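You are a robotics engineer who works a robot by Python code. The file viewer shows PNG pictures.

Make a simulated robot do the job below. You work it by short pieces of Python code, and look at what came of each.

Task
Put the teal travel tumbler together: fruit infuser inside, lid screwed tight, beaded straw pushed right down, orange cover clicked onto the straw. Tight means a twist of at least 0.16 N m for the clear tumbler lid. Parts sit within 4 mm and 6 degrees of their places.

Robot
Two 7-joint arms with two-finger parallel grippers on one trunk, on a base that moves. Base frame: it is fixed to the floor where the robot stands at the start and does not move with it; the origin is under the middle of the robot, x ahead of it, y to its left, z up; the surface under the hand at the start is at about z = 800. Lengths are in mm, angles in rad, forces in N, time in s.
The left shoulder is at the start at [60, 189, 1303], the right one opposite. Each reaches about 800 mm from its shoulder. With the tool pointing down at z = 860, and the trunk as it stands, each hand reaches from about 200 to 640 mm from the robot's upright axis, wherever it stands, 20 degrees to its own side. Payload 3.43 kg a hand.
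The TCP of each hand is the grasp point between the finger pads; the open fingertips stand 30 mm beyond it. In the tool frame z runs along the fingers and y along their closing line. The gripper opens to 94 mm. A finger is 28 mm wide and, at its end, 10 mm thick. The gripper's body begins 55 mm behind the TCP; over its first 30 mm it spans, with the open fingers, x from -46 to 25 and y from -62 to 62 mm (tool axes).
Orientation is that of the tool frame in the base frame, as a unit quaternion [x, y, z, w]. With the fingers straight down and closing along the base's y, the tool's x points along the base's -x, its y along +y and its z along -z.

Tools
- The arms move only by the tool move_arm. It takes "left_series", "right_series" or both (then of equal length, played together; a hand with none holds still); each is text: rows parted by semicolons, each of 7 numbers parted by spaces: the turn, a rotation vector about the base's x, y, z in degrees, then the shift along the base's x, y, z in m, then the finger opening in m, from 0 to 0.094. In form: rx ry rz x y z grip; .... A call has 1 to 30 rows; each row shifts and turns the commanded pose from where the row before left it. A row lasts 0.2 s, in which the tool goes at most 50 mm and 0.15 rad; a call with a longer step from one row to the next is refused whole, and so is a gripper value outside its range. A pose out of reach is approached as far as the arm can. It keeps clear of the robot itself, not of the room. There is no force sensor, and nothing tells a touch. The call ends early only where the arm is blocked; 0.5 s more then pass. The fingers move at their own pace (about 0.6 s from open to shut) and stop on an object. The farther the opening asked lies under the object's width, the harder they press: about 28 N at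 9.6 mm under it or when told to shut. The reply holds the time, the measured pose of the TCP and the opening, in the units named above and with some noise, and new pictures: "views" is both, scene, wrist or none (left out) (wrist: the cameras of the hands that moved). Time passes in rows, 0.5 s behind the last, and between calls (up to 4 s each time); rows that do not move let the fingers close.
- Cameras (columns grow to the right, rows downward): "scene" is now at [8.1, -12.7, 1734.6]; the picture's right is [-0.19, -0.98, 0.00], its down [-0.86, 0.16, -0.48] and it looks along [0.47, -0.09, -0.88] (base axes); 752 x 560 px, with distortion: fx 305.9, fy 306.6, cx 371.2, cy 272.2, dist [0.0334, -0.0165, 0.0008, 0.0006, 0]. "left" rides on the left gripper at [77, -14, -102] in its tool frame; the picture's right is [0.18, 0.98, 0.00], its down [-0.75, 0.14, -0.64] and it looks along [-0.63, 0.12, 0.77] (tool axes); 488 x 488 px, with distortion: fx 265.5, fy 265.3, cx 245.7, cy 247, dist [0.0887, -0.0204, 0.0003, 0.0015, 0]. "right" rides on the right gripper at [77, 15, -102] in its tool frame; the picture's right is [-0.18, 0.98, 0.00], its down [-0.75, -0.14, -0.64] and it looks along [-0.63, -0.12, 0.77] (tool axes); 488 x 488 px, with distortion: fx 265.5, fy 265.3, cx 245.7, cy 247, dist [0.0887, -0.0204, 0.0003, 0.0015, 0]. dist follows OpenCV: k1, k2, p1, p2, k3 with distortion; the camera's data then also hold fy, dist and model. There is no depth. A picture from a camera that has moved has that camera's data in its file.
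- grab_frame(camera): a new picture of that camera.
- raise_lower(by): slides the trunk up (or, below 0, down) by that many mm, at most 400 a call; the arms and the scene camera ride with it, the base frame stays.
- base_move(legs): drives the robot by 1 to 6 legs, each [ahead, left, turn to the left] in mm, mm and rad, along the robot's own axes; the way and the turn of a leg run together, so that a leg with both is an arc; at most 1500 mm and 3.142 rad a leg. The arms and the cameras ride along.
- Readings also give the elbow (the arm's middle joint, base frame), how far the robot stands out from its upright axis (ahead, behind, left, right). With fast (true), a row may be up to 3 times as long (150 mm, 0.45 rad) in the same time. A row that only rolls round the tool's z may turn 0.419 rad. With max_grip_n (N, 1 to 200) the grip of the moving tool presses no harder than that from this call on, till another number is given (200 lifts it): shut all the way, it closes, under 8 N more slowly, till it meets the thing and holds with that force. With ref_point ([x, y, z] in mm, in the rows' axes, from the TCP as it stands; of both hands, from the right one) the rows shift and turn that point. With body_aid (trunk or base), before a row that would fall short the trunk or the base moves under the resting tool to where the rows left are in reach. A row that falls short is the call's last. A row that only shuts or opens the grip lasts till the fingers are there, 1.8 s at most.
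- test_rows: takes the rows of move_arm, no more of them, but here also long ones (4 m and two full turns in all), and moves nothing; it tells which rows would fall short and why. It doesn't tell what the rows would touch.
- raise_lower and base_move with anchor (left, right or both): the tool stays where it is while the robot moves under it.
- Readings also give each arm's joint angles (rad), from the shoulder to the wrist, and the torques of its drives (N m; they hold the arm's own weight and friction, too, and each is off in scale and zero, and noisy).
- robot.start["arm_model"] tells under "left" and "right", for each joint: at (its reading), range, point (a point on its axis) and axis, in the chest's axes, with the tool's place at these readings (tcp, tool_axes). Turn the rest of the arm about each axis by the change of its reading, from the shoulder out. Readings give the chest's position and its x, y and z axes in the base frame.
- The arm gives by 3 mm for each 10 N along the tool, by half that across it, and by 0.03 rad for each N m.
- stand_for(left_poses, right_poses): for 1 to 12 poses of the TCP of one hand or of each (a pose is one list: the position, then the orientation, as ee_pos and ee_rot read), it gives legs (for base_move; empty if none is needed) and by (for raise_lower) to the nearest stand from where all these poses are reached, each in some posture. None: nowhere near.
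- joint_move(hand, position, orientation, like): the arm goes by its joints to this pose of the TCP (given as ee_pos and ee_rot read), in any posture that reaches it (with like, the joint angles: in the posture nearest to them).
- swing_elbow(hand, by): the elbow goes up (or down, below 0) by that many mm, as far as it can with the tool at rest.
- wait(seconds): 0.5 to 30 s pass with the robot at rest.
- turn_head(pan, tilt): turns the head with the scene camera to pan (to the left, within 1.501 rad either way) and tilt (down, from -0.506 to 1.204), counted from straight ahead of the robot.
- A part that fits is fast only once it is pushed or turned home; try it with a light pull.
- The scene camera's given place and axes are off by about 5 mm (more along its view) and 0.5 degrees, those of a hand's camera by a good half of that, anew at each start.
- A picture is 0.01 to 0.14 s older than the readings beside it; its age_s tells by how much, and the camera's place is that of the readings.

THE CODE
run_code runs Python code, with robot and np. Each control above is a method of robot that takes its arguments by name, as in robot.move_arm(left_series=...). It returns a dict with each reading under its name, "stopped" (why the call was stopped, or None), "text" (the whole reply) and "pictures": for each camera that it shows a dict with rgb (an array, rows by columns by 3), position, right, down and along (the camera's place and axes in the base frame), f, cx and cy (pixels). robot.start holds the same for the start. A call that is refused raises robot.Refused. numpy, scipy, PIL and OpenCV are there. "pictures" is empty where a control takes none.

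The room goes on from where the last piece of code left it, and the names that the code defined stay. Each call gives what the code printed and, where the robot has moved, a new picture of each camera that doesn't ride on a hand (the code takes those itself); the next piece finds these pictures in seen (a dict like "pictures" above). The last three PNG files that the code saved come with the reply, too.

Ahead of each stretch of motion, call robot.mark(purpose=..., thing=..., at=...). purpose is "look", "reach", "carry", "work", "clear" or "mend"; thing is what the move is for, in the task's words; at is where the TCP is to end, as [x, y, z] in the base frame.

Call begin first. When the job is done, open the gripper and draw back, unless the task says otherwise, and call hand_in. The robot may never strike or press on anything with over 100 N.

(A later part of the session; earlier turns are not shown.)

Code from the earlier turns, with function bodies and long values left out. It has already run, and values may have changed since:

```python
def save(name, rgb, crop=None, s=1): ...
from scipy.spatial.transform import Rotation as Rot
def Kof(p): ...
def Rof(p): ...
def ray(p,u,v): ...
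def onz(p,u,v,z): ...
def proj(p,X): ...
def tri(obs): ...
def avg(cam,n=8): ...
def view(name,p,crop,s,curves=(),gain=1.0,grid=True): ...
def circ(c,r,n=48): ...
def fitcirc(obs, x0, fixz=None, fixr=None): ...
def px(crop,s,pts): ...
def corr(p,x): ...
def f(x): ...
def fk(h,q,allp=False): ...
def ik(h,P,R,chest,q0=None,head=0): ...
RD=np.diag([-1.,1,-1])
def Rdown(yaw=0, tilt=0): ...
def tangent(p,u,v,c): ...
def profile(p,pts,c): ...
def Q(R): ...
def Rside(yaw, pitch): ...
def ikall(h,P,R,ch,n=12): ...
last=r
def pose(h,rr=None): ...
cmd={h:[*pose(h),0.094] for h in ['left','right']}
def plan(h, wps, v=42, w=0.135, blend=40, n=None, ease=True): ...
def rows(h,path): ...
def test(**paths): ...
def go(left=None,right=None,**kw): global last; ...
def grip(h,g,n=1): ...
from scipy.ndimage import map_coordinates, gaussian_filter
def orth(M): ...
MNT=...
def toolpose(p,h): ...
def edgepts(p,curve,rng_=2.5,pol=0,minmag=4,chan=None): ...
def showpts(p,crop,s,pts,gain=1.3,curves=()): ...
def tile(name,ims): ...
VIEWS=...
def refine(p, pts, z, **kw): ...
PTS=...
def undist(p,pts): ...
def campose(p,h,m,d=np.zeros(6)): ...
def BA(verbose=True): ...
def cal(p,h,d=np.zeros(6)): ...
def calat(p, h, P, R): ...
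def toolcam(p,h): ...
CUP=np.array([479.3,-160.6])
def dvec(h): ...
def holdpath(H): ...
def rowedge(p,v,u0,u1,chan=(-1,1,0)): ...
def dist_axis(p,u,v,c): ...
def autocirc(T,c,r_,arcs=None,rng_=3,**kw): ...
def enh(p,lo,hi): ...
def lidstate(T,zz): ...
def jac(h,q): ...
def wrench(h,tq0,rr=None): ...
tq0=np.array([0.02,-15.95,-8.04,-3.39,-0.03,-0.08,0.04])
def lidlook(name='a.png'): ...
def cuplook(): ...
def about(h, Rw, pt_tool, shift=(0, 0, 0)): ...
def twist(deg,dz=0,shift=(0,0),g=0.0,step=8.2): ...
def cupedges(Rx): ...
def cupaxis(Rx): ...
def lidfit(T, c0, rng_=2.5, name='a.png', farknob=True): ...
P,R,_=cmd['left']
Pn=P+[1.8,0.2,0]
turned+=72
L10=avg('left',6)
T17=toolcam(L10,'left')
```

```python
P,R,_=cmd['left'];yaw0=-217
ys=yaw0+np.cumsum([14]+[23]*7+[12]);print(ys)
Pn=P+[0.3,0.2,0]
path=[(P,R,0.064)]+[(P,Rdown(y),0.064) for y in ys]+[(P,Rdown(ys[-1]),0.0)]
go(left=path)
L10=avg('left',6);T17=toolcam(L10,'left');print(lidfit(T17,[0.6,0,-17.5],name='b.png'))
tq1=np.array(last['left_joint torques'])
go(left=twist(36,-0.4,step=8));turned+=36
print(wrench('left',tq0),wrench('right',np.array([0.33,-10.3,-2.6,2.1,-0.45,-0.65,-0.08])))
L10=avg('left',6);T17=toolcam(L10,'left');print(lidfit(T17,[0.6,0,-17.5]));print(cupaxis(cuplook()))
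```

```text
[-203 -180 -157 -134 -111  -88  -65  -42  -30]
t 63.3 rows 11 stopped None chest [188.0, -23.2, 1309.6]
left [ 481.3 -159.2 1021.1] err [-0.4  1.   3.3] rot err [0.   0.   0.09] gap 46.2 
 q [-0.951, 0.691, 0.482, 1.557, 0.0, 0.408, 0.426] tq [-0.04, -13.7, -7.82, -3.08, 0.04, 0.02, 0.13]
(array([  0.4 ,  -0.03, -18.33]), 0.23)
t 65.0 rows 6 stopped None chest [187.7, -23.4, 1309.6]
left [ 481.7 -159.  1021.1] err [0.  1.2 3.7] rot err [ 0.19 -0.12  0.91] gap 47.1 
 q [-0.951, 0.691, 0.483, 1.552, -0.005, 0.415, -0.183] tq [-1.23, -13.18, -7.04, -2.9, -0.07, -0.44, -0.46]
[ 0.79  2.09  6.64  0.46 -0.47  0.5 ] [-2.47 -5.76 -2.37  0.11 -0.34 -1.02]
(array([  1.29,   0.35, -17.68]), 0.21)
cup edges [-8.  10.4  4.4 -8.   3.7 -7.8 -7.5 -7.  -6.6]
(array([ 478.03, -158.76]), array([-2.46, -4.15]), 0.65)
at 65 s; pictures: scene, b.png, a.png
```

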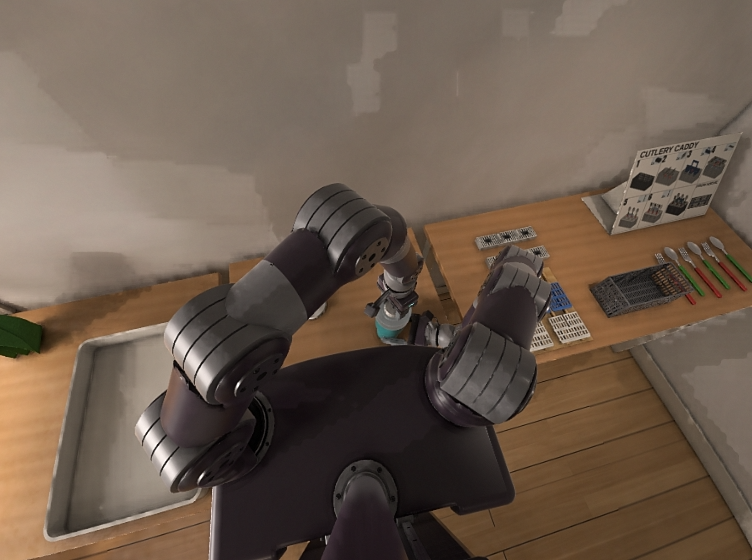

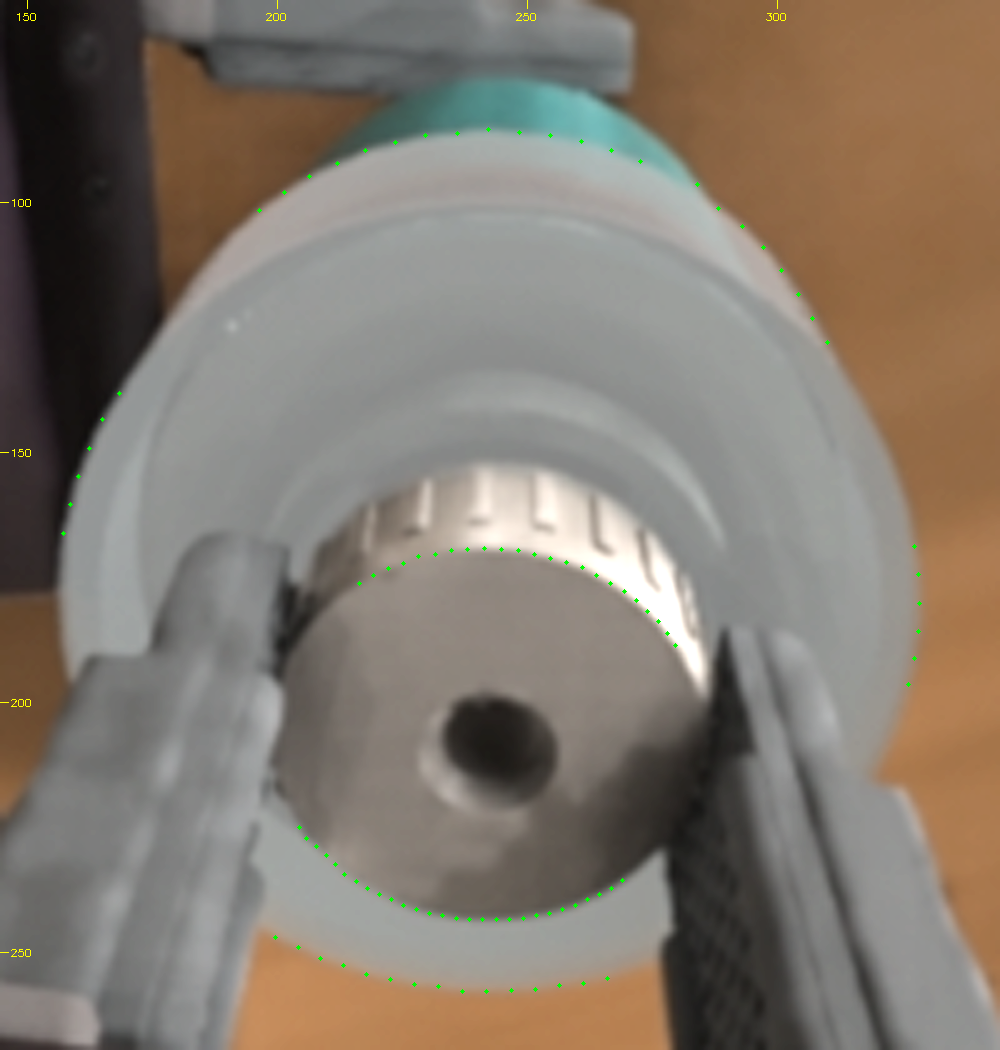

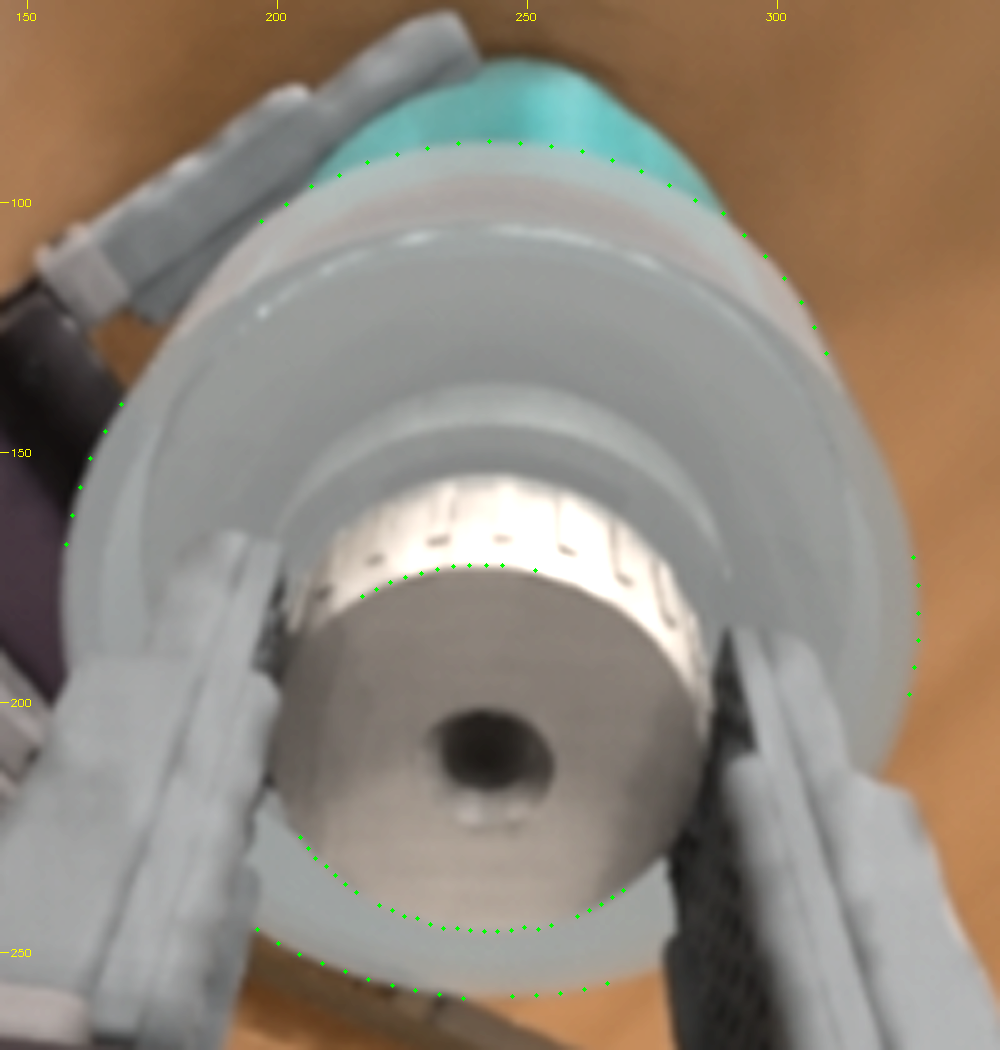

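```python
PL,RL,_=cmd['left'];PRc,RRc,_=cmd['right']
robot.mark(purpose="clear",thing="clear tumbler lid",at=[PL[0],PL[1],1050])
d=dvec(65)
sv=list(cmd['right']);cmd['right'][2]=0.094
pr=plan('right',[(PRc+np.r_[-75*d,22],None,None),([*(CUP-135*d),985],None,None)],v=36,blend=40)
cmd['right']=sv
pr=[(PRc,RRc,0.055),(PRc,RRc,0.094)]+pr
for q in pr: print(q[0].round(0),round(np.linalg.norm(q[0][:2]-CUP)))
test(right=pr)
pl=[(PL,RL,0.064),(PL+[0,0,12],RL,0.064),(PL+[0,0,36],RL,0.064)]
STR=np.array([619.5,93.3])
test(left=pl+[(np.array(x,float),RL,0.03) for x in [[550,-30,1115],[*STR,1110],[*STR,1052],[*STR,1130],[570,0,1230],[481,-160,1258],[481,-160,1040]]])
```

```text
[ 476. -171.  841.] 11
[ 476. -171.  841.] 11
[ 470. -185.  845.] 26
[ 457. -212.  855.] 56
[ 446. -236.  872.] 82
[ 438. -252.  898.] 100
[ 433. -262.  927.] 112
[ 428. -272.  956.] 123
[ 424. -280.  976.] 131
[ 422. -283.  985.] 135
every row is in reach
left hand would fall short: row 9 (row 9: joint 6 at its end (1 is at the shoulder); short by 29.0 mm and 0.0 rad; another posture of the arm reaches the last pose; with body_aid the robot looks for a place from which the rows are in reach)
at 65 s; pictures: scene
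```

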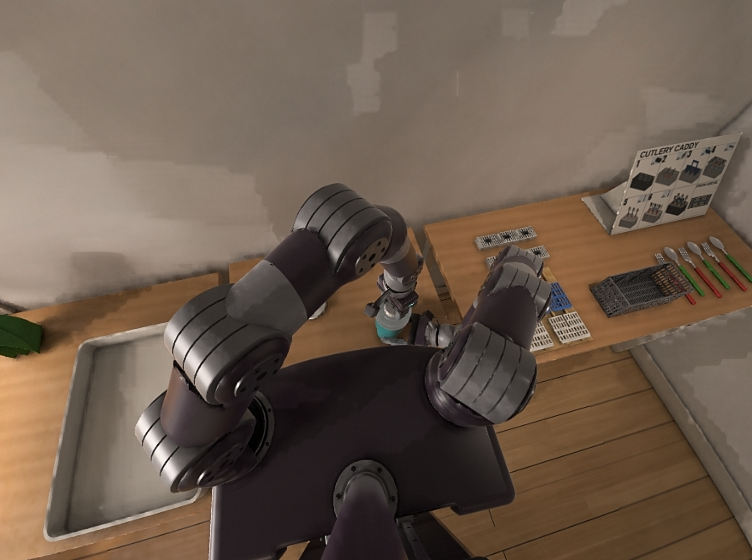

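```python
pl2=pl+[pl[-1]]*(len(pr)-len(pl))
go(left=pl2,right=pr)
L11=avg('left',6);R13=avg('right',6)
for tl in [8,12]:
    Rs_=Rdown(-55,tl)
    test(left=[(np.array(x,float),Rs_,0.03) for x in [[550,-30,1115],[*STR,1110],[*STR,1052],[*STR,1130],[570,0,1230],[520,-90,1262],[481,-160,1262],[481,-160,1030]]])
view('a.png',R13,(60,0,420,300),3,[],1.3)
T18=toolcam(L11,'left');print(lidfit(T18,[0.6,0,-53],name='b.png'),toolpose(L11,'left')[0])
```

```text
t 67.7 rows 10 stopped None chest [186.2, -24.0, 1307.9]
left [ 480.7 -159.8 1055.2] err [-1.   0.4  1.8] rot err [-0.03  0.16 -0.01] gap 64.1 
 q [-0.949, 0.606, 0.463, 1.597, 0.007, 0.476, -0.211] tq [0.13, -14.67, -7.76, -3.12, -0.04, -0.07, 0.06]
right [ 420.7 -283.7  987.6] err [-1.5 -0.7  2.6] rot err [-0.11  0.03  0.08] gap 94.1 
 q [1.216, 1.33, 0.154, 1.977, -2.229, -1.005, 2.871] tq [-0.23, -11.1, -4.27, 1.65, -0.44, -0.83, 0.03]
every row is in reach
every row is in reach
(array([  0.72,   1.18, -57.13]), 0.82) [ 480.23726995 -159.18033384 1054.06036209]
at 68 s; pictures: scene, a.png, b.png
```

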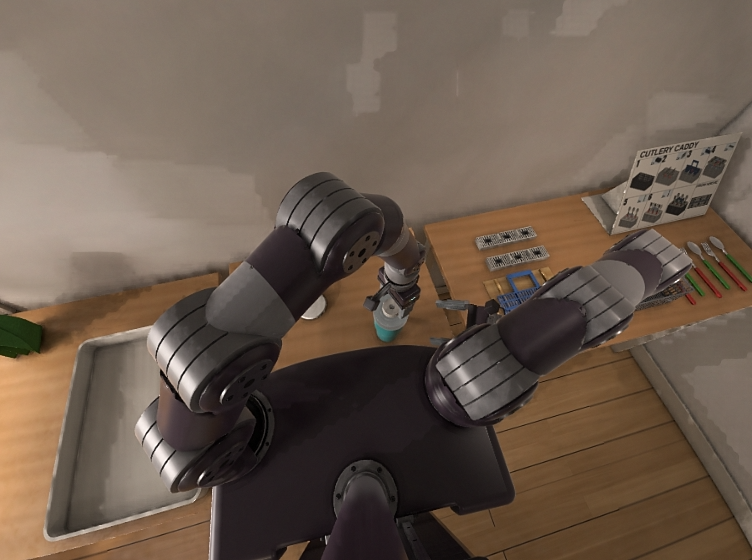

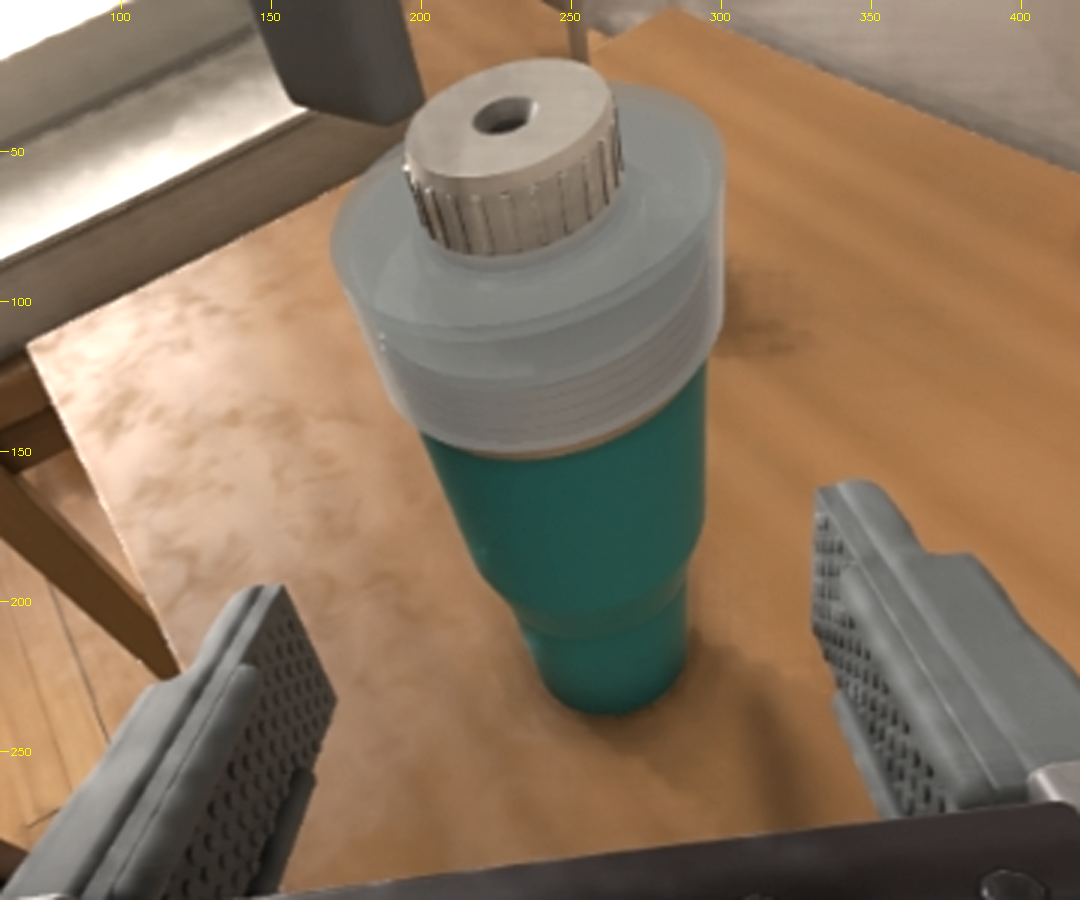

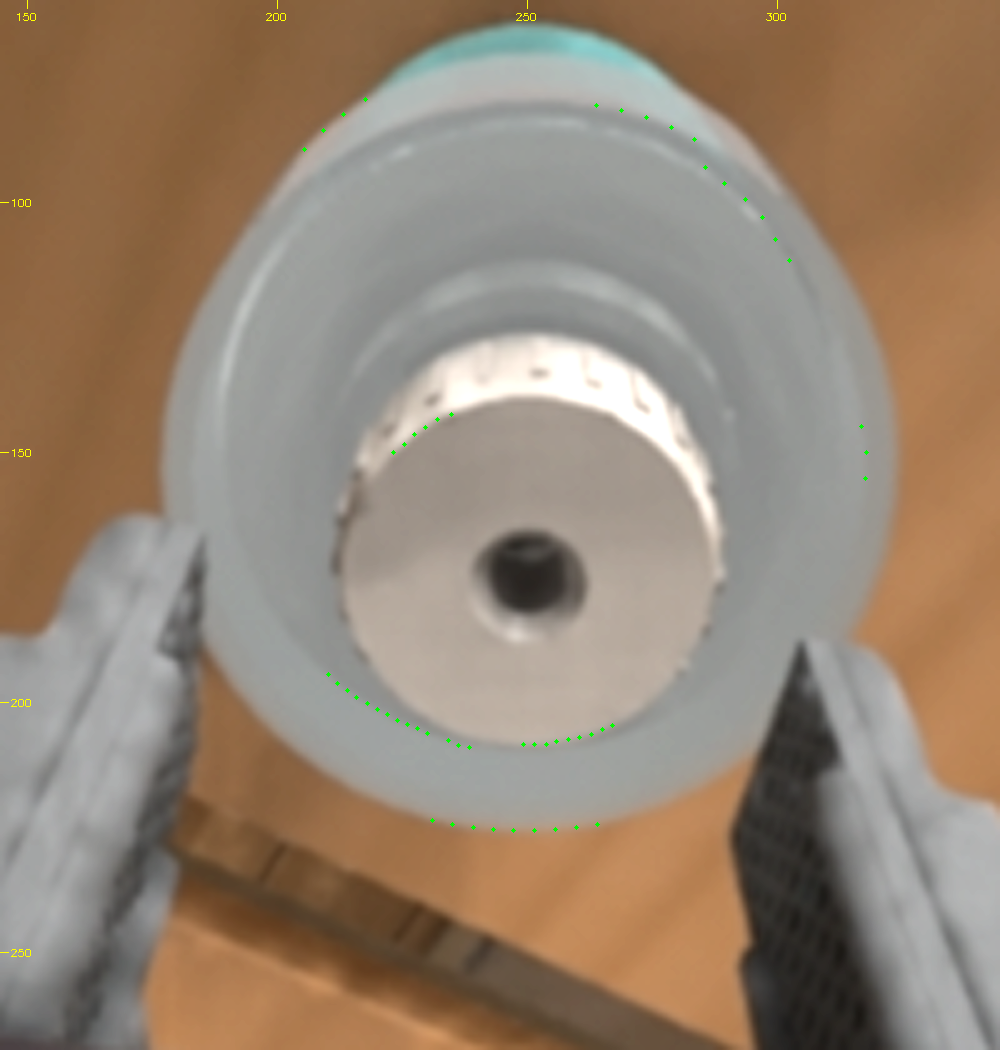

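```python
c,e_=lidfit(T18,[-2,4.5,-53],name='b.png');print(c,e_)
PtL=(toolpose(L11,'left')[0]+pose('left')[0])/2;RtL=cmd['left'][1]
print('hole by left',PtL+RtL@RD@c)
PtR=(toolpose(R13,'right')[0]+pose('right')[0])/2;RtR=cmd['right'][1]
CL=calat(L11,'left',PtL,RtL);CR=calat(R13,'right',PtR,RtR)
HOLE=PtL+RtL@RD@c
view('a.png',CR,(160,10,310,160),7,[circ(HOLE,7.4,24),circ(HOLE,23.3),circ(HOLE-[0,0,47.9],48.8)],1.3)
print(tri([(CL,250.4,176.4),(CR,228.2,38.3)]))
```

```text
[ -2.89   4.15 -53.58] 0.24
hole by left [ 483.08437972 -155.16206348 1001.05018105]
(array([ 482.37993878, -153.49035705, 1004.59828751]), [0.5, 0.5])
at 68 s; pictures: b.png, a.png
```

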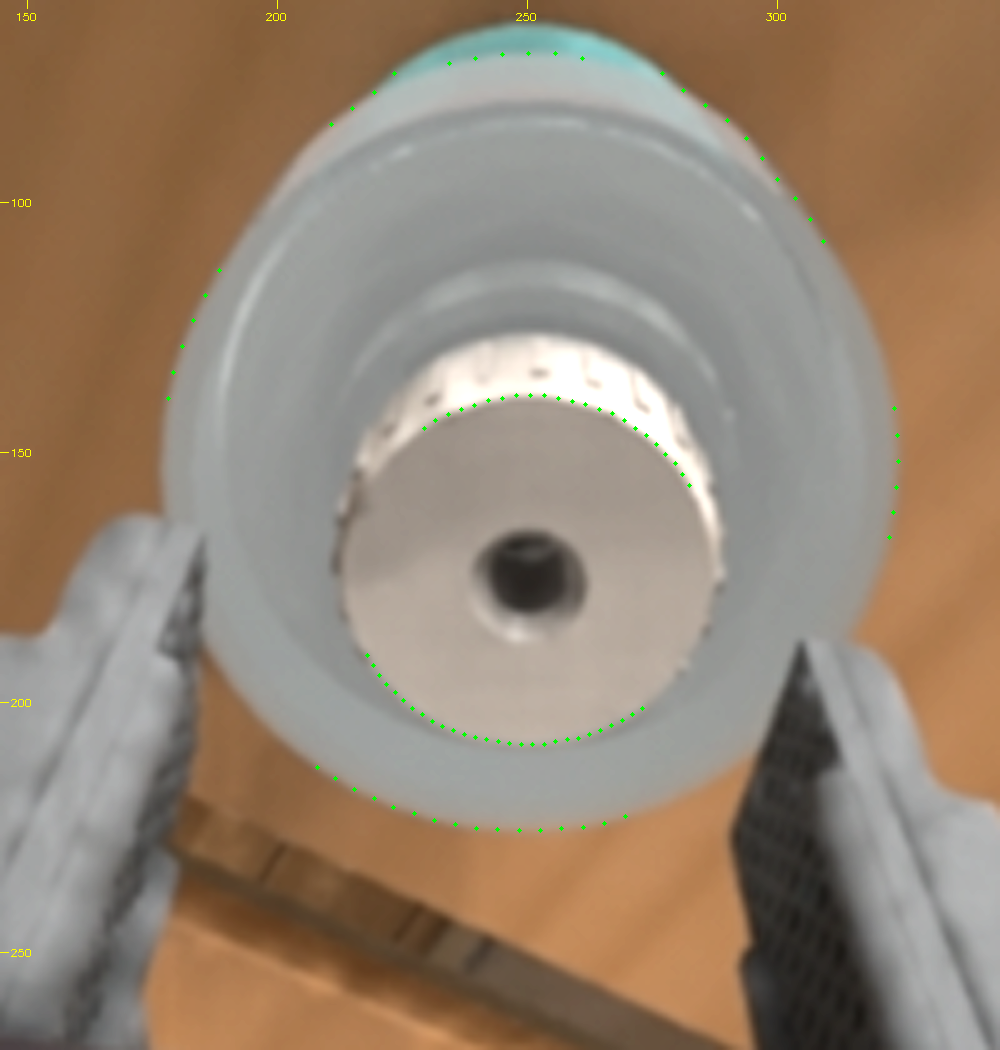

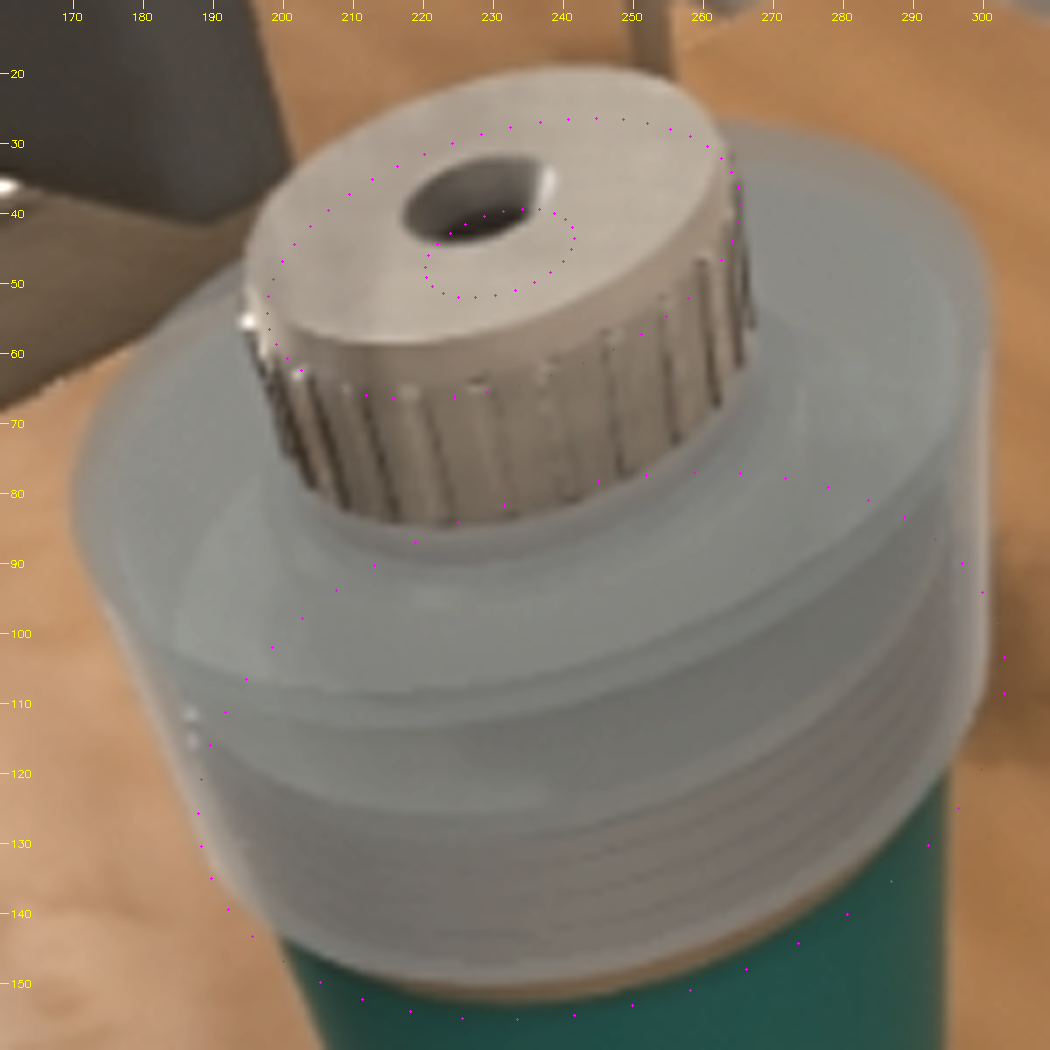

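```python
RS=Rdown(-55,10)
robot.mark(purpose="reach",thing="beaded straw",at=[*STR,1055])
p=plan('left',[([540,-50,1112],Rdown(-60,5),0.045),([STR[0]-2,STR[1]+3,1104],RS,0.034)],blend=50)
test(left=p);go(left=p)
L12=avg('left',8);Pt12=(toolpose(L12,'left')[0]+pose('left')[0])/2;C12=calat(L12,'left',Pt12,RS)
line=np.array([[*STR,z] for z in np.arange(812,1056,10)])
view('a.png',C12,(170,20,330,240),5,[line],1.3)
```

```text
every row is in reach
t 70.2 rows 9 stopped None chest [187.5, -24.2, 1308.0]
left [ 617.1   94.4 1107.2] err [-0.4 -1.9  3.2] rot err [-0.1   0.47 -0.18] gap 33.9 
 q [-0.119, 0.321, 0.571, 1.759, 0.351, 0.401, -1.164] tq [-0.25, -11.88, -7.9, -3.73, -0.05, -0.18, 0.11]
at 70 s; pictures: scene, a.png
```

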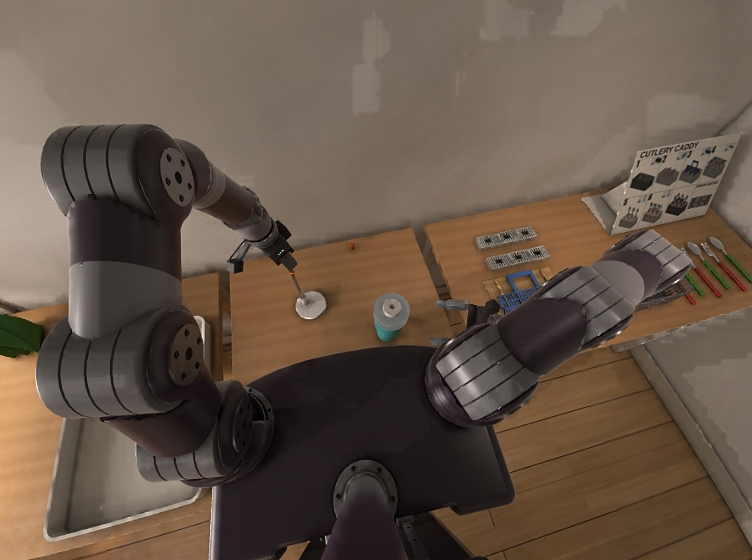

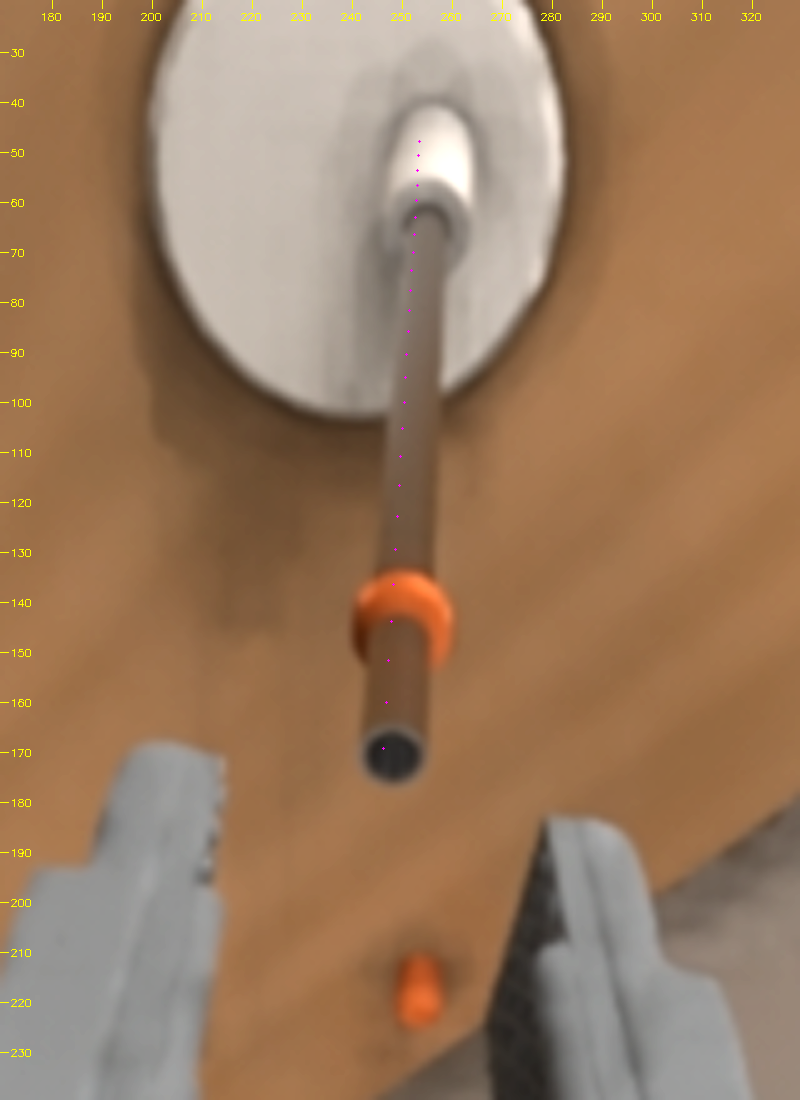

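```python
def repose(p,h,P,R):
    q=dict(p);t,M=MNT[h];q['position']=P+R@t;q['right'],q['down'],q['along']=M@R.T;return q
Rm12=orth(toolpose(L12,'left')[1]+pose('left')[1])
VIEWS['L12']=(repose(L12,'left',Pt12,Rm12),'left')
PTS['strawtop'][1]['L12']=(248.2,170.8);PTS['bead'][1]['L12']=(250.2,144.3);PTS['tube'][1]['L12']=(255.2,65.0);PTS['covmid'][1]['L12']=(253.5,217.7)
B=BA(False);print(Pt12,B['L12'],cmd['left'][0])
C12=cal(VIEWS['L12'][0],'left',B['L12'])
for nm,u0,u1,v in [('strawtop',241.7,254.8,170.8),('bead',240.2,260.3,144.3)]:
    o,a=ray(C12,u0,v);o,b=ray(C12,u1,v);print(nm,'dia',np.linalg.norm(a-b)*np.linalg.norm(B[nm]-o))
```

```text
left [ 0.12 -0.1  -0.27] [-1.5  1.8 -1.9] +- [0.11 0.13 0.11] [0.5 0.4 0.8]
right [ 0.11 -0.16 -0.08] [-1.4  0.4  0.7] +- [0.11 0.14 0.11] [0.6 0.4 0.8]
scene [-0.02 -0.56  0.68] [ 3.  -1.7 -2.8] +- [0.2  0.23 0.2 ] [3.6 3.1 3.2]
pad [13.6 29.8  0.4] +- [0.1 0.5 0.2]
lid [376.5  75.1] +- [0.5 0.6]
cup [ 478.8 -160.4] +- [0.6 0.5]
inf [704.1 -84.2] +- [0.5 0.6]
cov [814.  -90.4] +- [4.2 4.3]
knob [846.1  23.4] +- [1.  0.2]
rim [969.   43.6] +- [1.3 0.2]
rimi [970.2  39.9] +- [1.3 0.2]
cupbase [803.8  33.4] +- [3.8 1.1]
flange [881.4  43.6] +- [1.1 0.2]
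collar [894.7  28.8] +- [1.1 0.2]
collari [892.8  25.6] +- [1.7 0.3]
infbase [798.3  25.8] +- [2.  0.6]
covtop [825.   6.] +- [15.   0.4]
lidtop [829.9  48.6] +- [1.1 0.3]
lidbot [798.2  48.8] +- [1.  0.4]
knobbot [831.4  24.8] +- [1.  0.3]
hole [846.1   7.4] +- [1.  0.1]
lidhole [376.5  73.9 849.1] +- [1.  1.2 5.5]
tube [620.9  93.5 861.9] +- [0.8 0.6 1.7]
strawtop [ 620.6   93.1 1052.2] +- [1.1 0.8 2.2]
bead [ 620.9   93.2 1020.3] +- [1.1 0.8 2.5]
covmid [813.5 -89.9 812.2] +- [1.3 1.3 3.5]
[ 617.54641764   94.76175425 1106.77684726] [ 7.18915520e-05 -1.31671319e-04  3.33711747e-04 -1.17582066e-01
 -1.49106442e-01  1.07807000e-01] [ 617.5   96.3 1104. ]
strawtop dia 8.163504645870091
bead dia 14.006805920258863
at 70 s; pictures: none, as the robot has not moved
```

```python
want=np.r_[B['strawtop'][:2]-3.2*dvec(-55),1057.8]
tgt=cmd['left'][0]+want-(Pt12+B['L12'][3:]);print(tgt)
go(left=plan('left',[(tgt+[0,0,25],None,0.028),(tgt,None,0.022)],v=18,blend=8))
L13=avg('left',8);Pt13=(toolpose(L13,'left')[0]+pose('left')[0])/2;C13=calat(L13,'left',Pt13,orth(toolpose(L13,'left')[1]+pose('left')[1]));print(Pt13,want)
line=np.array([[*B['strawtop'][:2],z] for z in np.arange(812.2,1056,10)])
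view('a.png',C13,(180,50,320,280),4,[line],1.3)
```

```text
[ 618.88114468   97.40528734 1054.91534573]
t 71.6 rows 5 stopped None chest [187.7, -24.2, 1308.0]
left [ 617.6   97.2 1056.2] err [-1.3 -0.2  1.3] rot err [-0.1   0.21 -0.16] gap 21.8 
 q [-0.117, 0.417, 0.667, 1.677, 0.471, 0.298, -1.295] tq [0.14, -12.69, -7.66, -3.26, 0.05, -0.16, 0.09]
[ 618.12952758   96.51816037 1056.24885777] [ 618.80998025   95.71793515 1057.8       ]
at 72 s; pictures: scene, a.png
```

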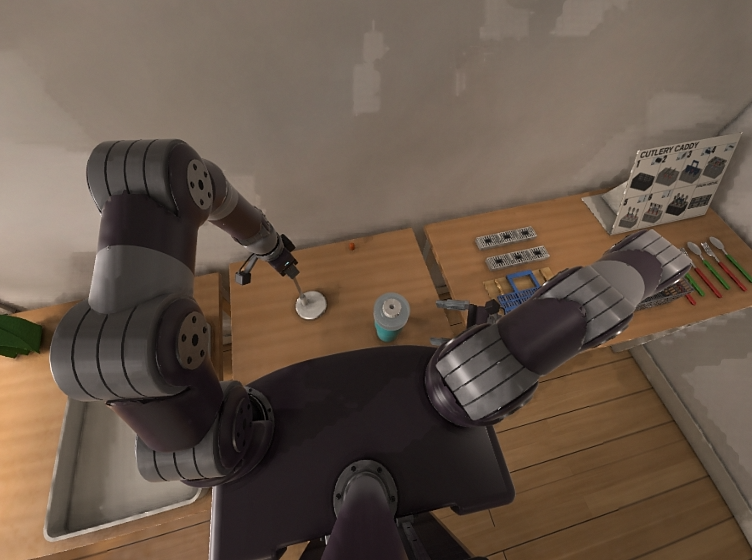

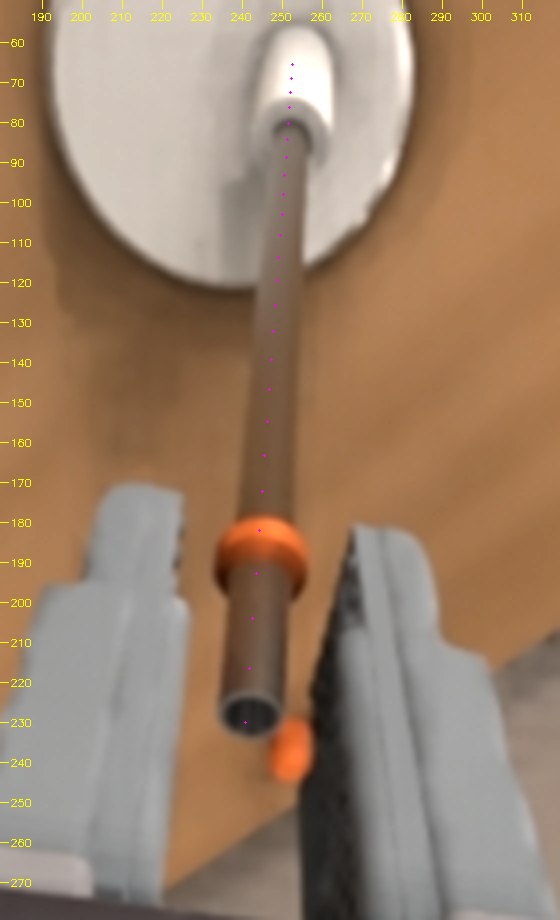

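```python
Rm13=orth(toolpose(L13,'left')[1]+pose('left')[1])
VIEWS['L13']=(repose(L13,'left',Pt13,Rm13),'left')
PTS['strawtop'][1]['L13']=(241.7,228.3);PTS['bead'][1]['L13']=(244.7,189.5);PTS['tube'][1]['L13']=(252.3,83.3)
import io,contextlib
with contextlib.redirect_stdout(io.StringIO()): B=BA(False)
Pq=Pt13+B['L13'][3:];Rq=Rot.from_rotvec(B['L13'][:3]).as_matrix()@Rm13
for k in ['strawtop','bead','tube']: print(k,B[k].round(1),(Rq.T@(B[k]-Pq)).round(1))
```

```text
strawtop [ 621.    93.  1051.2] [-3.1  0.5  5.9]
bead [ 621.1   93.2 1019.7] [ 2.4  0.8 37. ]
tube [621.   93.6 861.6] [ 30.2   1.8 192.6]
at 72 s; pictures: none, as the robot has not moved
```

```python
P,R,_=cmd['left'];Pn=P+R@np.array([0,0.6,0])+[0,0,0.8]
go(left=[(Pn,R,0.014),(Pn,R,0.0)],max_grip_n=28)
L14=avg('left',6)
assert 4<last['left_finger_gap']<9
robot.mark(purpose="carry",thing="beaded straw",at=[480,-152,1050])
P=cmd['left'][0].copy()
p=plan('left',[(P+[0,0,95],None,None),([560,-5,1235],None,None),([500,-110,1270],None,None),([HOLE[0]-2,HOLE[1]+3,1268],None,None)],v=40,blend=30)
for q in p: print(q[0].round(0),round(np.linalg.norm(q[0][:2]-HOLE[:2])))
test(left=p)
view('a.png',L14,(180,50,320,280),4,[],1.3)
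```

```text
t 72.6 rows 2 stopped None chest [187.8, -24.3, 1308.0]
left [ 618.7   96.9 1058. ] err [-0.7 -0.8  2.3] rot err [ 0.06  0.52 -0.17] gap 7.7 
 q [-0.115, 0.421, 0.656, 1.679, 0.454, 0.305, -1.278] tq [0.23, -13.41, -7.51, -3.03, 0.03, -0.17, -0.01]
[ 619.   98. 1075.] 287
[ 619.   98. 1114.] 287
[ 615.   91. 1151.] 279
[ 601.   66. 1177.] 250
[ 585.   38. 1199.] 219
[ 569.   11. 1222.] 187
[ 552.  -19. 1239.] 153
[ 534.  -51. 1250.] 116
[ 515.  -83. 1261.] 79
[ 497. -117. 1269.] 41
[ 486. -142. 1269.] 14
[ 481. -152. 1268.] 4
every row is in reach
at 73 s; pictures: scene, a.png
```

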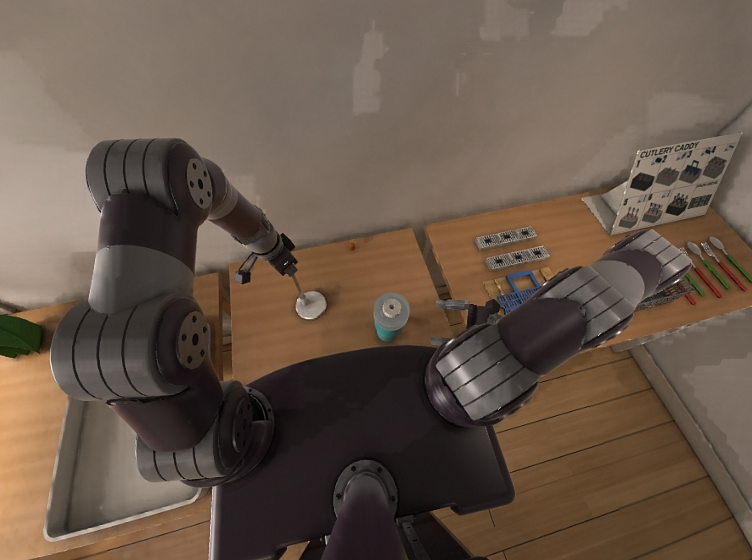

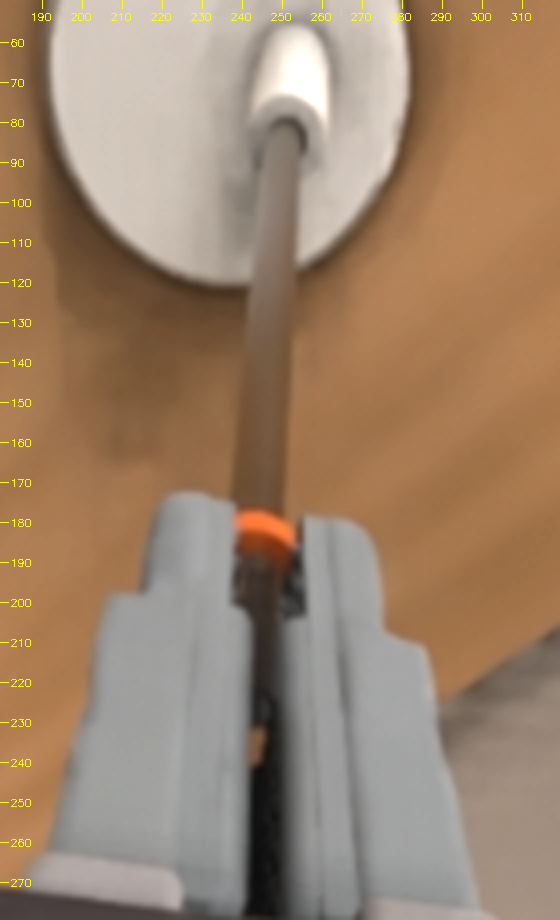

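```python
p=[(P+[0,0,z],RS,0.0) for z in [10,35,70]]
sv=cmd['left'];cmd['left']=list(p[-1])
p2=plan('left',[(P+[0,0,115],None,None),([555,-15,1245],None,None),([500,-110,1270],None,None),([HOLE[0]-2,HOLE[1]+3,1268],None,None)],v=42,blend=30)
cmd['left']=sv
for q in p+p2: print(q[0].round(0),round(np.linalg.norm(q[0][:2]-HOLE[:2])))
test(left=p+p2);go(left=p+p2)
L15=avg('left',8);R14=avg('right',8);S6=avg('scene',8)
view('a.png',L15,(190,20,310,200),5,[],1.3)
view('b.png',R14,(180,0,280,80),9,[],1.3)
```

```text
[ 619.   98. 1066.] 287
[ 619.   98. 1091.] 287
[ 619.   98. 1126.] 287
[ 619.   98. 1146.] 287
[ 610.   82. 1181.] 269
[ 593.   51. 1201.] 234
[ 575.   20. 1222.] 198
[ 557.  -11. 1241.] 162
[ 538.  -45. 1253.] 123
[ 518.  -80. 1262.] 83
[ 498. -115. 1269.] 43
[ 486. -141. 1269.] 15
[ 481. -152. 1268.] 4
every row is in reach
t 75.7 rows 13 stopped None chest [186.7, -23.7, 1307.1]
left [ 481.  -151.7 1270.6] err [-0.1  0.5  2.6] rot err [-0.05  0.06 -0.14] gap 7.7 
 q [-0.934, 0.113, 0.311, 1.745, 0.01, 0.798, -0.038] tq [0.44, -10.49, -7.73, -5.02, 0.06, -0.35, 0.07]
at 76 s; pictures: scene, a.png, b.png
```

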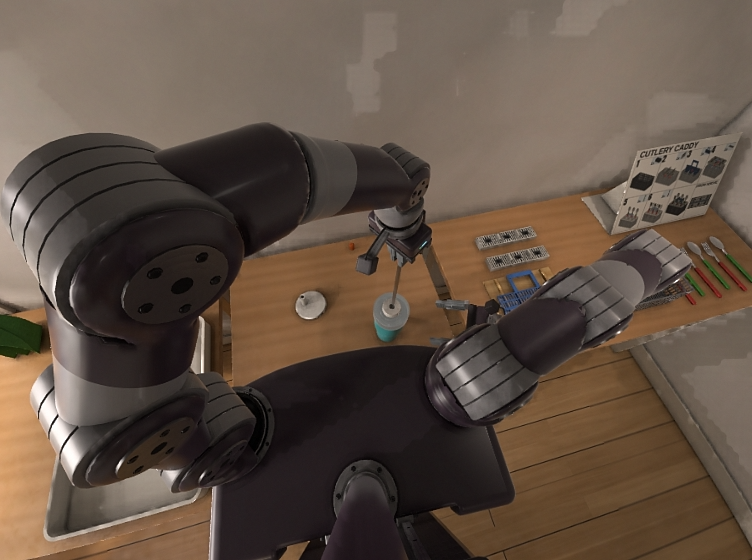

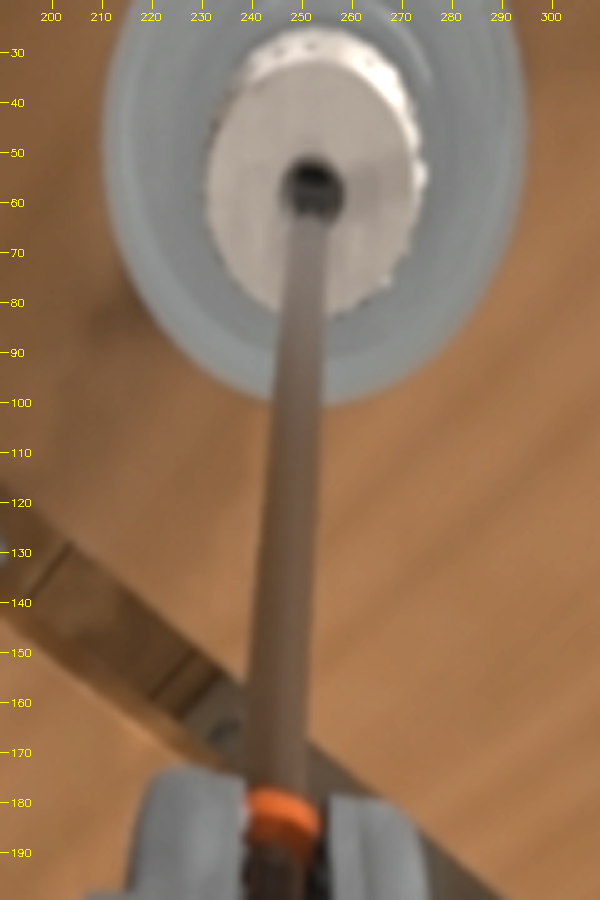

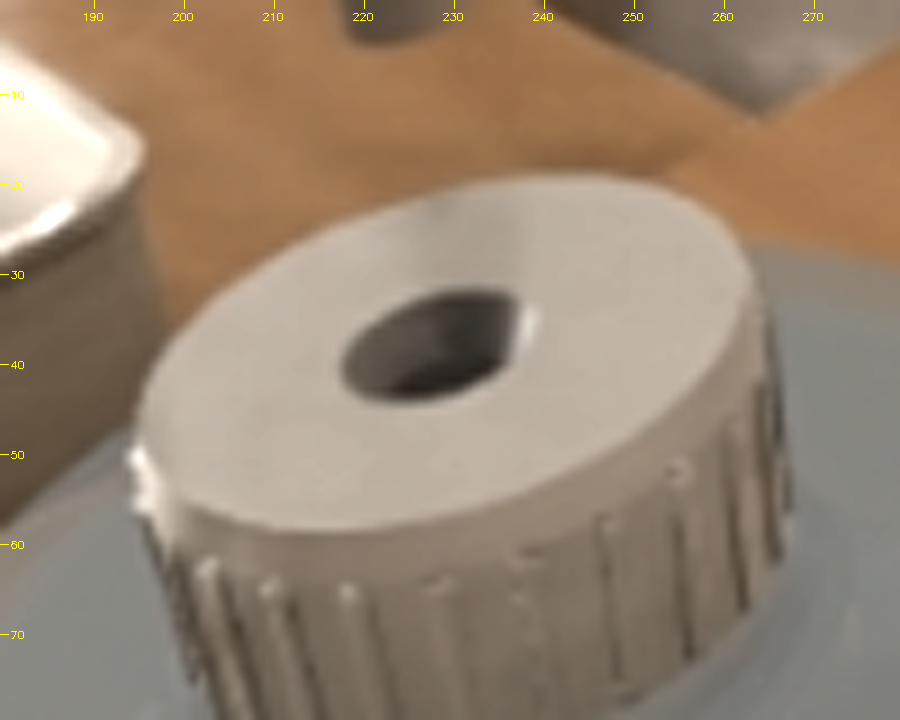

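```python
Pt15=(toolpose(L15,'left')[0]+pose('left')[0])/2;Rm15=orth(toolpose(L15,'left')[1]+pose('left')[1])
CL=calat(L15,'left',Pt15,Rm15);CR=calat(R14,'right',PtR,RtR)
def strawline(p,vs,u0,u1):
    out=[]
    for v in vs:
        im=gaussian_filter(p['rgb'].astype(float),(1,0.5,0))[v,u0:u1];g=np.linalg.norm(np.gradient(im,axis=0),axis=1)
        m=(u1-u0)//2;e=[]
        for a,b in [(0,m),(m,u1-u0)]:
            i=a+np.argmax(g[a:b]);lo=max(i-2,0);w=np.clip(g[lo:i+3]-.4*g[i],0,None);e.append(u0+w@np.arange(lo,lo+len(w))/w.sum())
        out.append((round(np.mean(e),2),v,round(e[1]-e[0],1)))
    return out
print(strawline(L15,[68,72,76,88,92,96],241,261))
a=view(None,L15,(235,45,270,80),18,[],1.5);b=view(None,R14,(208,0,243,50),14,[],1.5);tile('a.png',[a,b])
view('b.png',S6,(375,255,415,325),13,[],1.5)
print('hole L',onz(CL,252.0,57.7,1002),'hole R',onz(CR,228.2,38.2,1002),tri([(CL,252,57.7),(CR,228.2,38.2)]))
print('tip',tri([(CL,251.3,66.3),(CR,223.6,1.3)]))
print('bead',Pt15+Rm15@np.array([2.4,0,37.5]))
```

```text
[(np.float64(251.03), 68, np.float64(8.3)), (np.float64(250.82), 72, np.float64(8.1)), (np.float64(250.46), 76, np.float64(8.5)), (np.float64(249.53), 88, np.float64(9.2)), (np.float64(249.35), 92, np.float64(9.5)), (np.float64(249.12), 96, np.float64(9.8))]
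hole L [ 483.07074759 -155.15543095 1002.        ] hole R [ 485.24930347 -147.30856888 1002.        ] (array([ 482.47537768, -154.50435128, 1005.18043241]), [0.0, 0.0])
tip (array([ 483.65851482, -156.23491273, 1023.55440334]), [0.4, 0.4])
bead [ 483.23491626 -154.90809891 1232.53972089]
at 76 s; pictures: a.png, b.png
```

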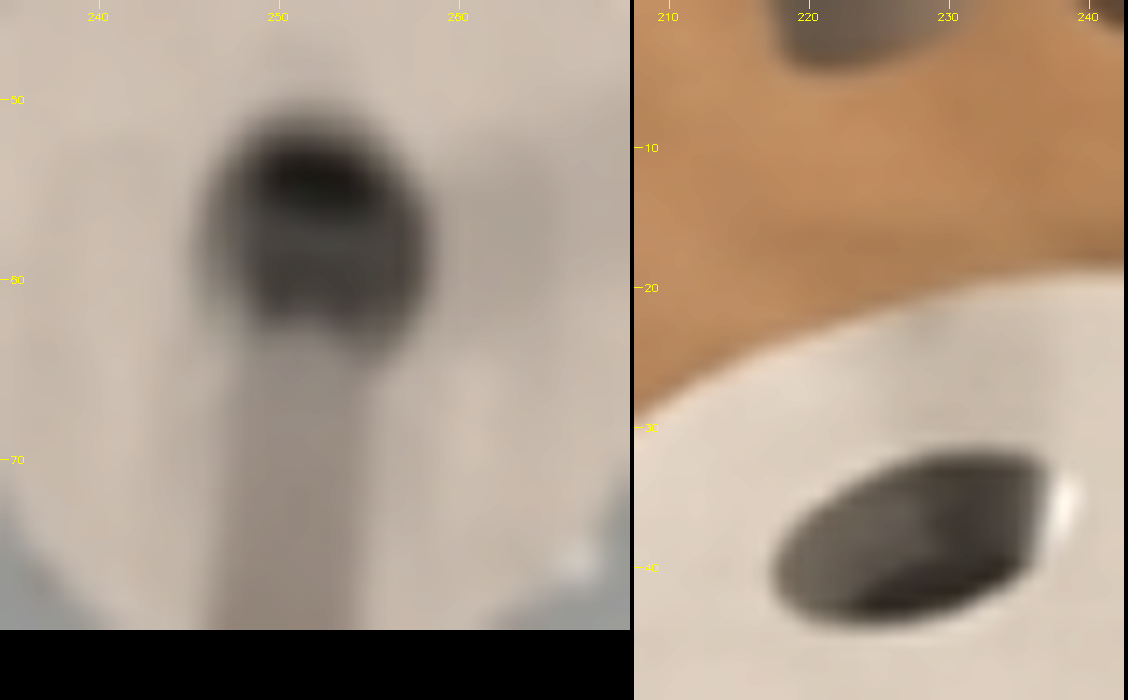

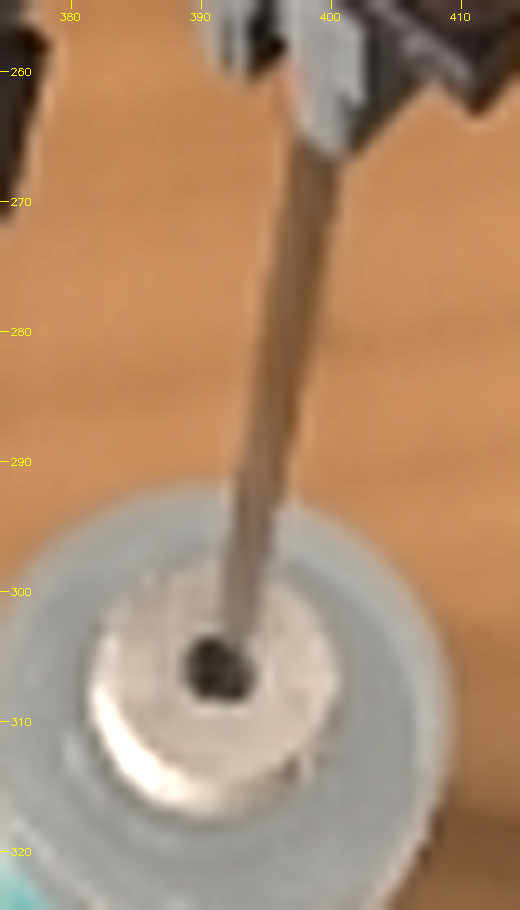

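```python
P=cmd['left'][0].copy()
go(left=[(P+[-0.8,1.1,-5],RS,0.0),(P+[-1.1,1.6,-11],RS,0.0),(P+[-1.1,1.6,-14],RS,0.0)])
L16=avg('left',8);R15=avg('right',8)
tqS=np.array(last['left_joint torques'])
Pt16=(toolpose(L16,'left')[0]+pose('left')[0])/2;CL=calat(L16,'left',Pt16,orth(toolpose(L16,'left')[1]+pose('left')[1]));CR=calat(R15,'right',PtR,RtR)
hv=onz(CR,228.2,38.2,1005)
a=view(None,L16,(235,45,270,85),18,[],1.5);b=view(None,CR,(208,0,243,50),14,[[hv+[0,0,z] for z in range(0,20,2)]],1.5);tile('a.png',[a,b])
```

```text
t 77.1 rows 3 stopped None chest [186.7, -23.6, 1307.1]
left [ 479.3 -148.5 1257.1] err [-0.7  2.1  3.1] rot err [-0.05  0.06 -0.14] gap 7.7 
 q [-0.934, 0.119, 0.333, 1.765, 0.012, 0.75, -0.04] tq [0.15, -10.7, -7.87, -4.87, 0.0, -0.19, 0.06]
at 77 s; pictures: scene, a.png
```

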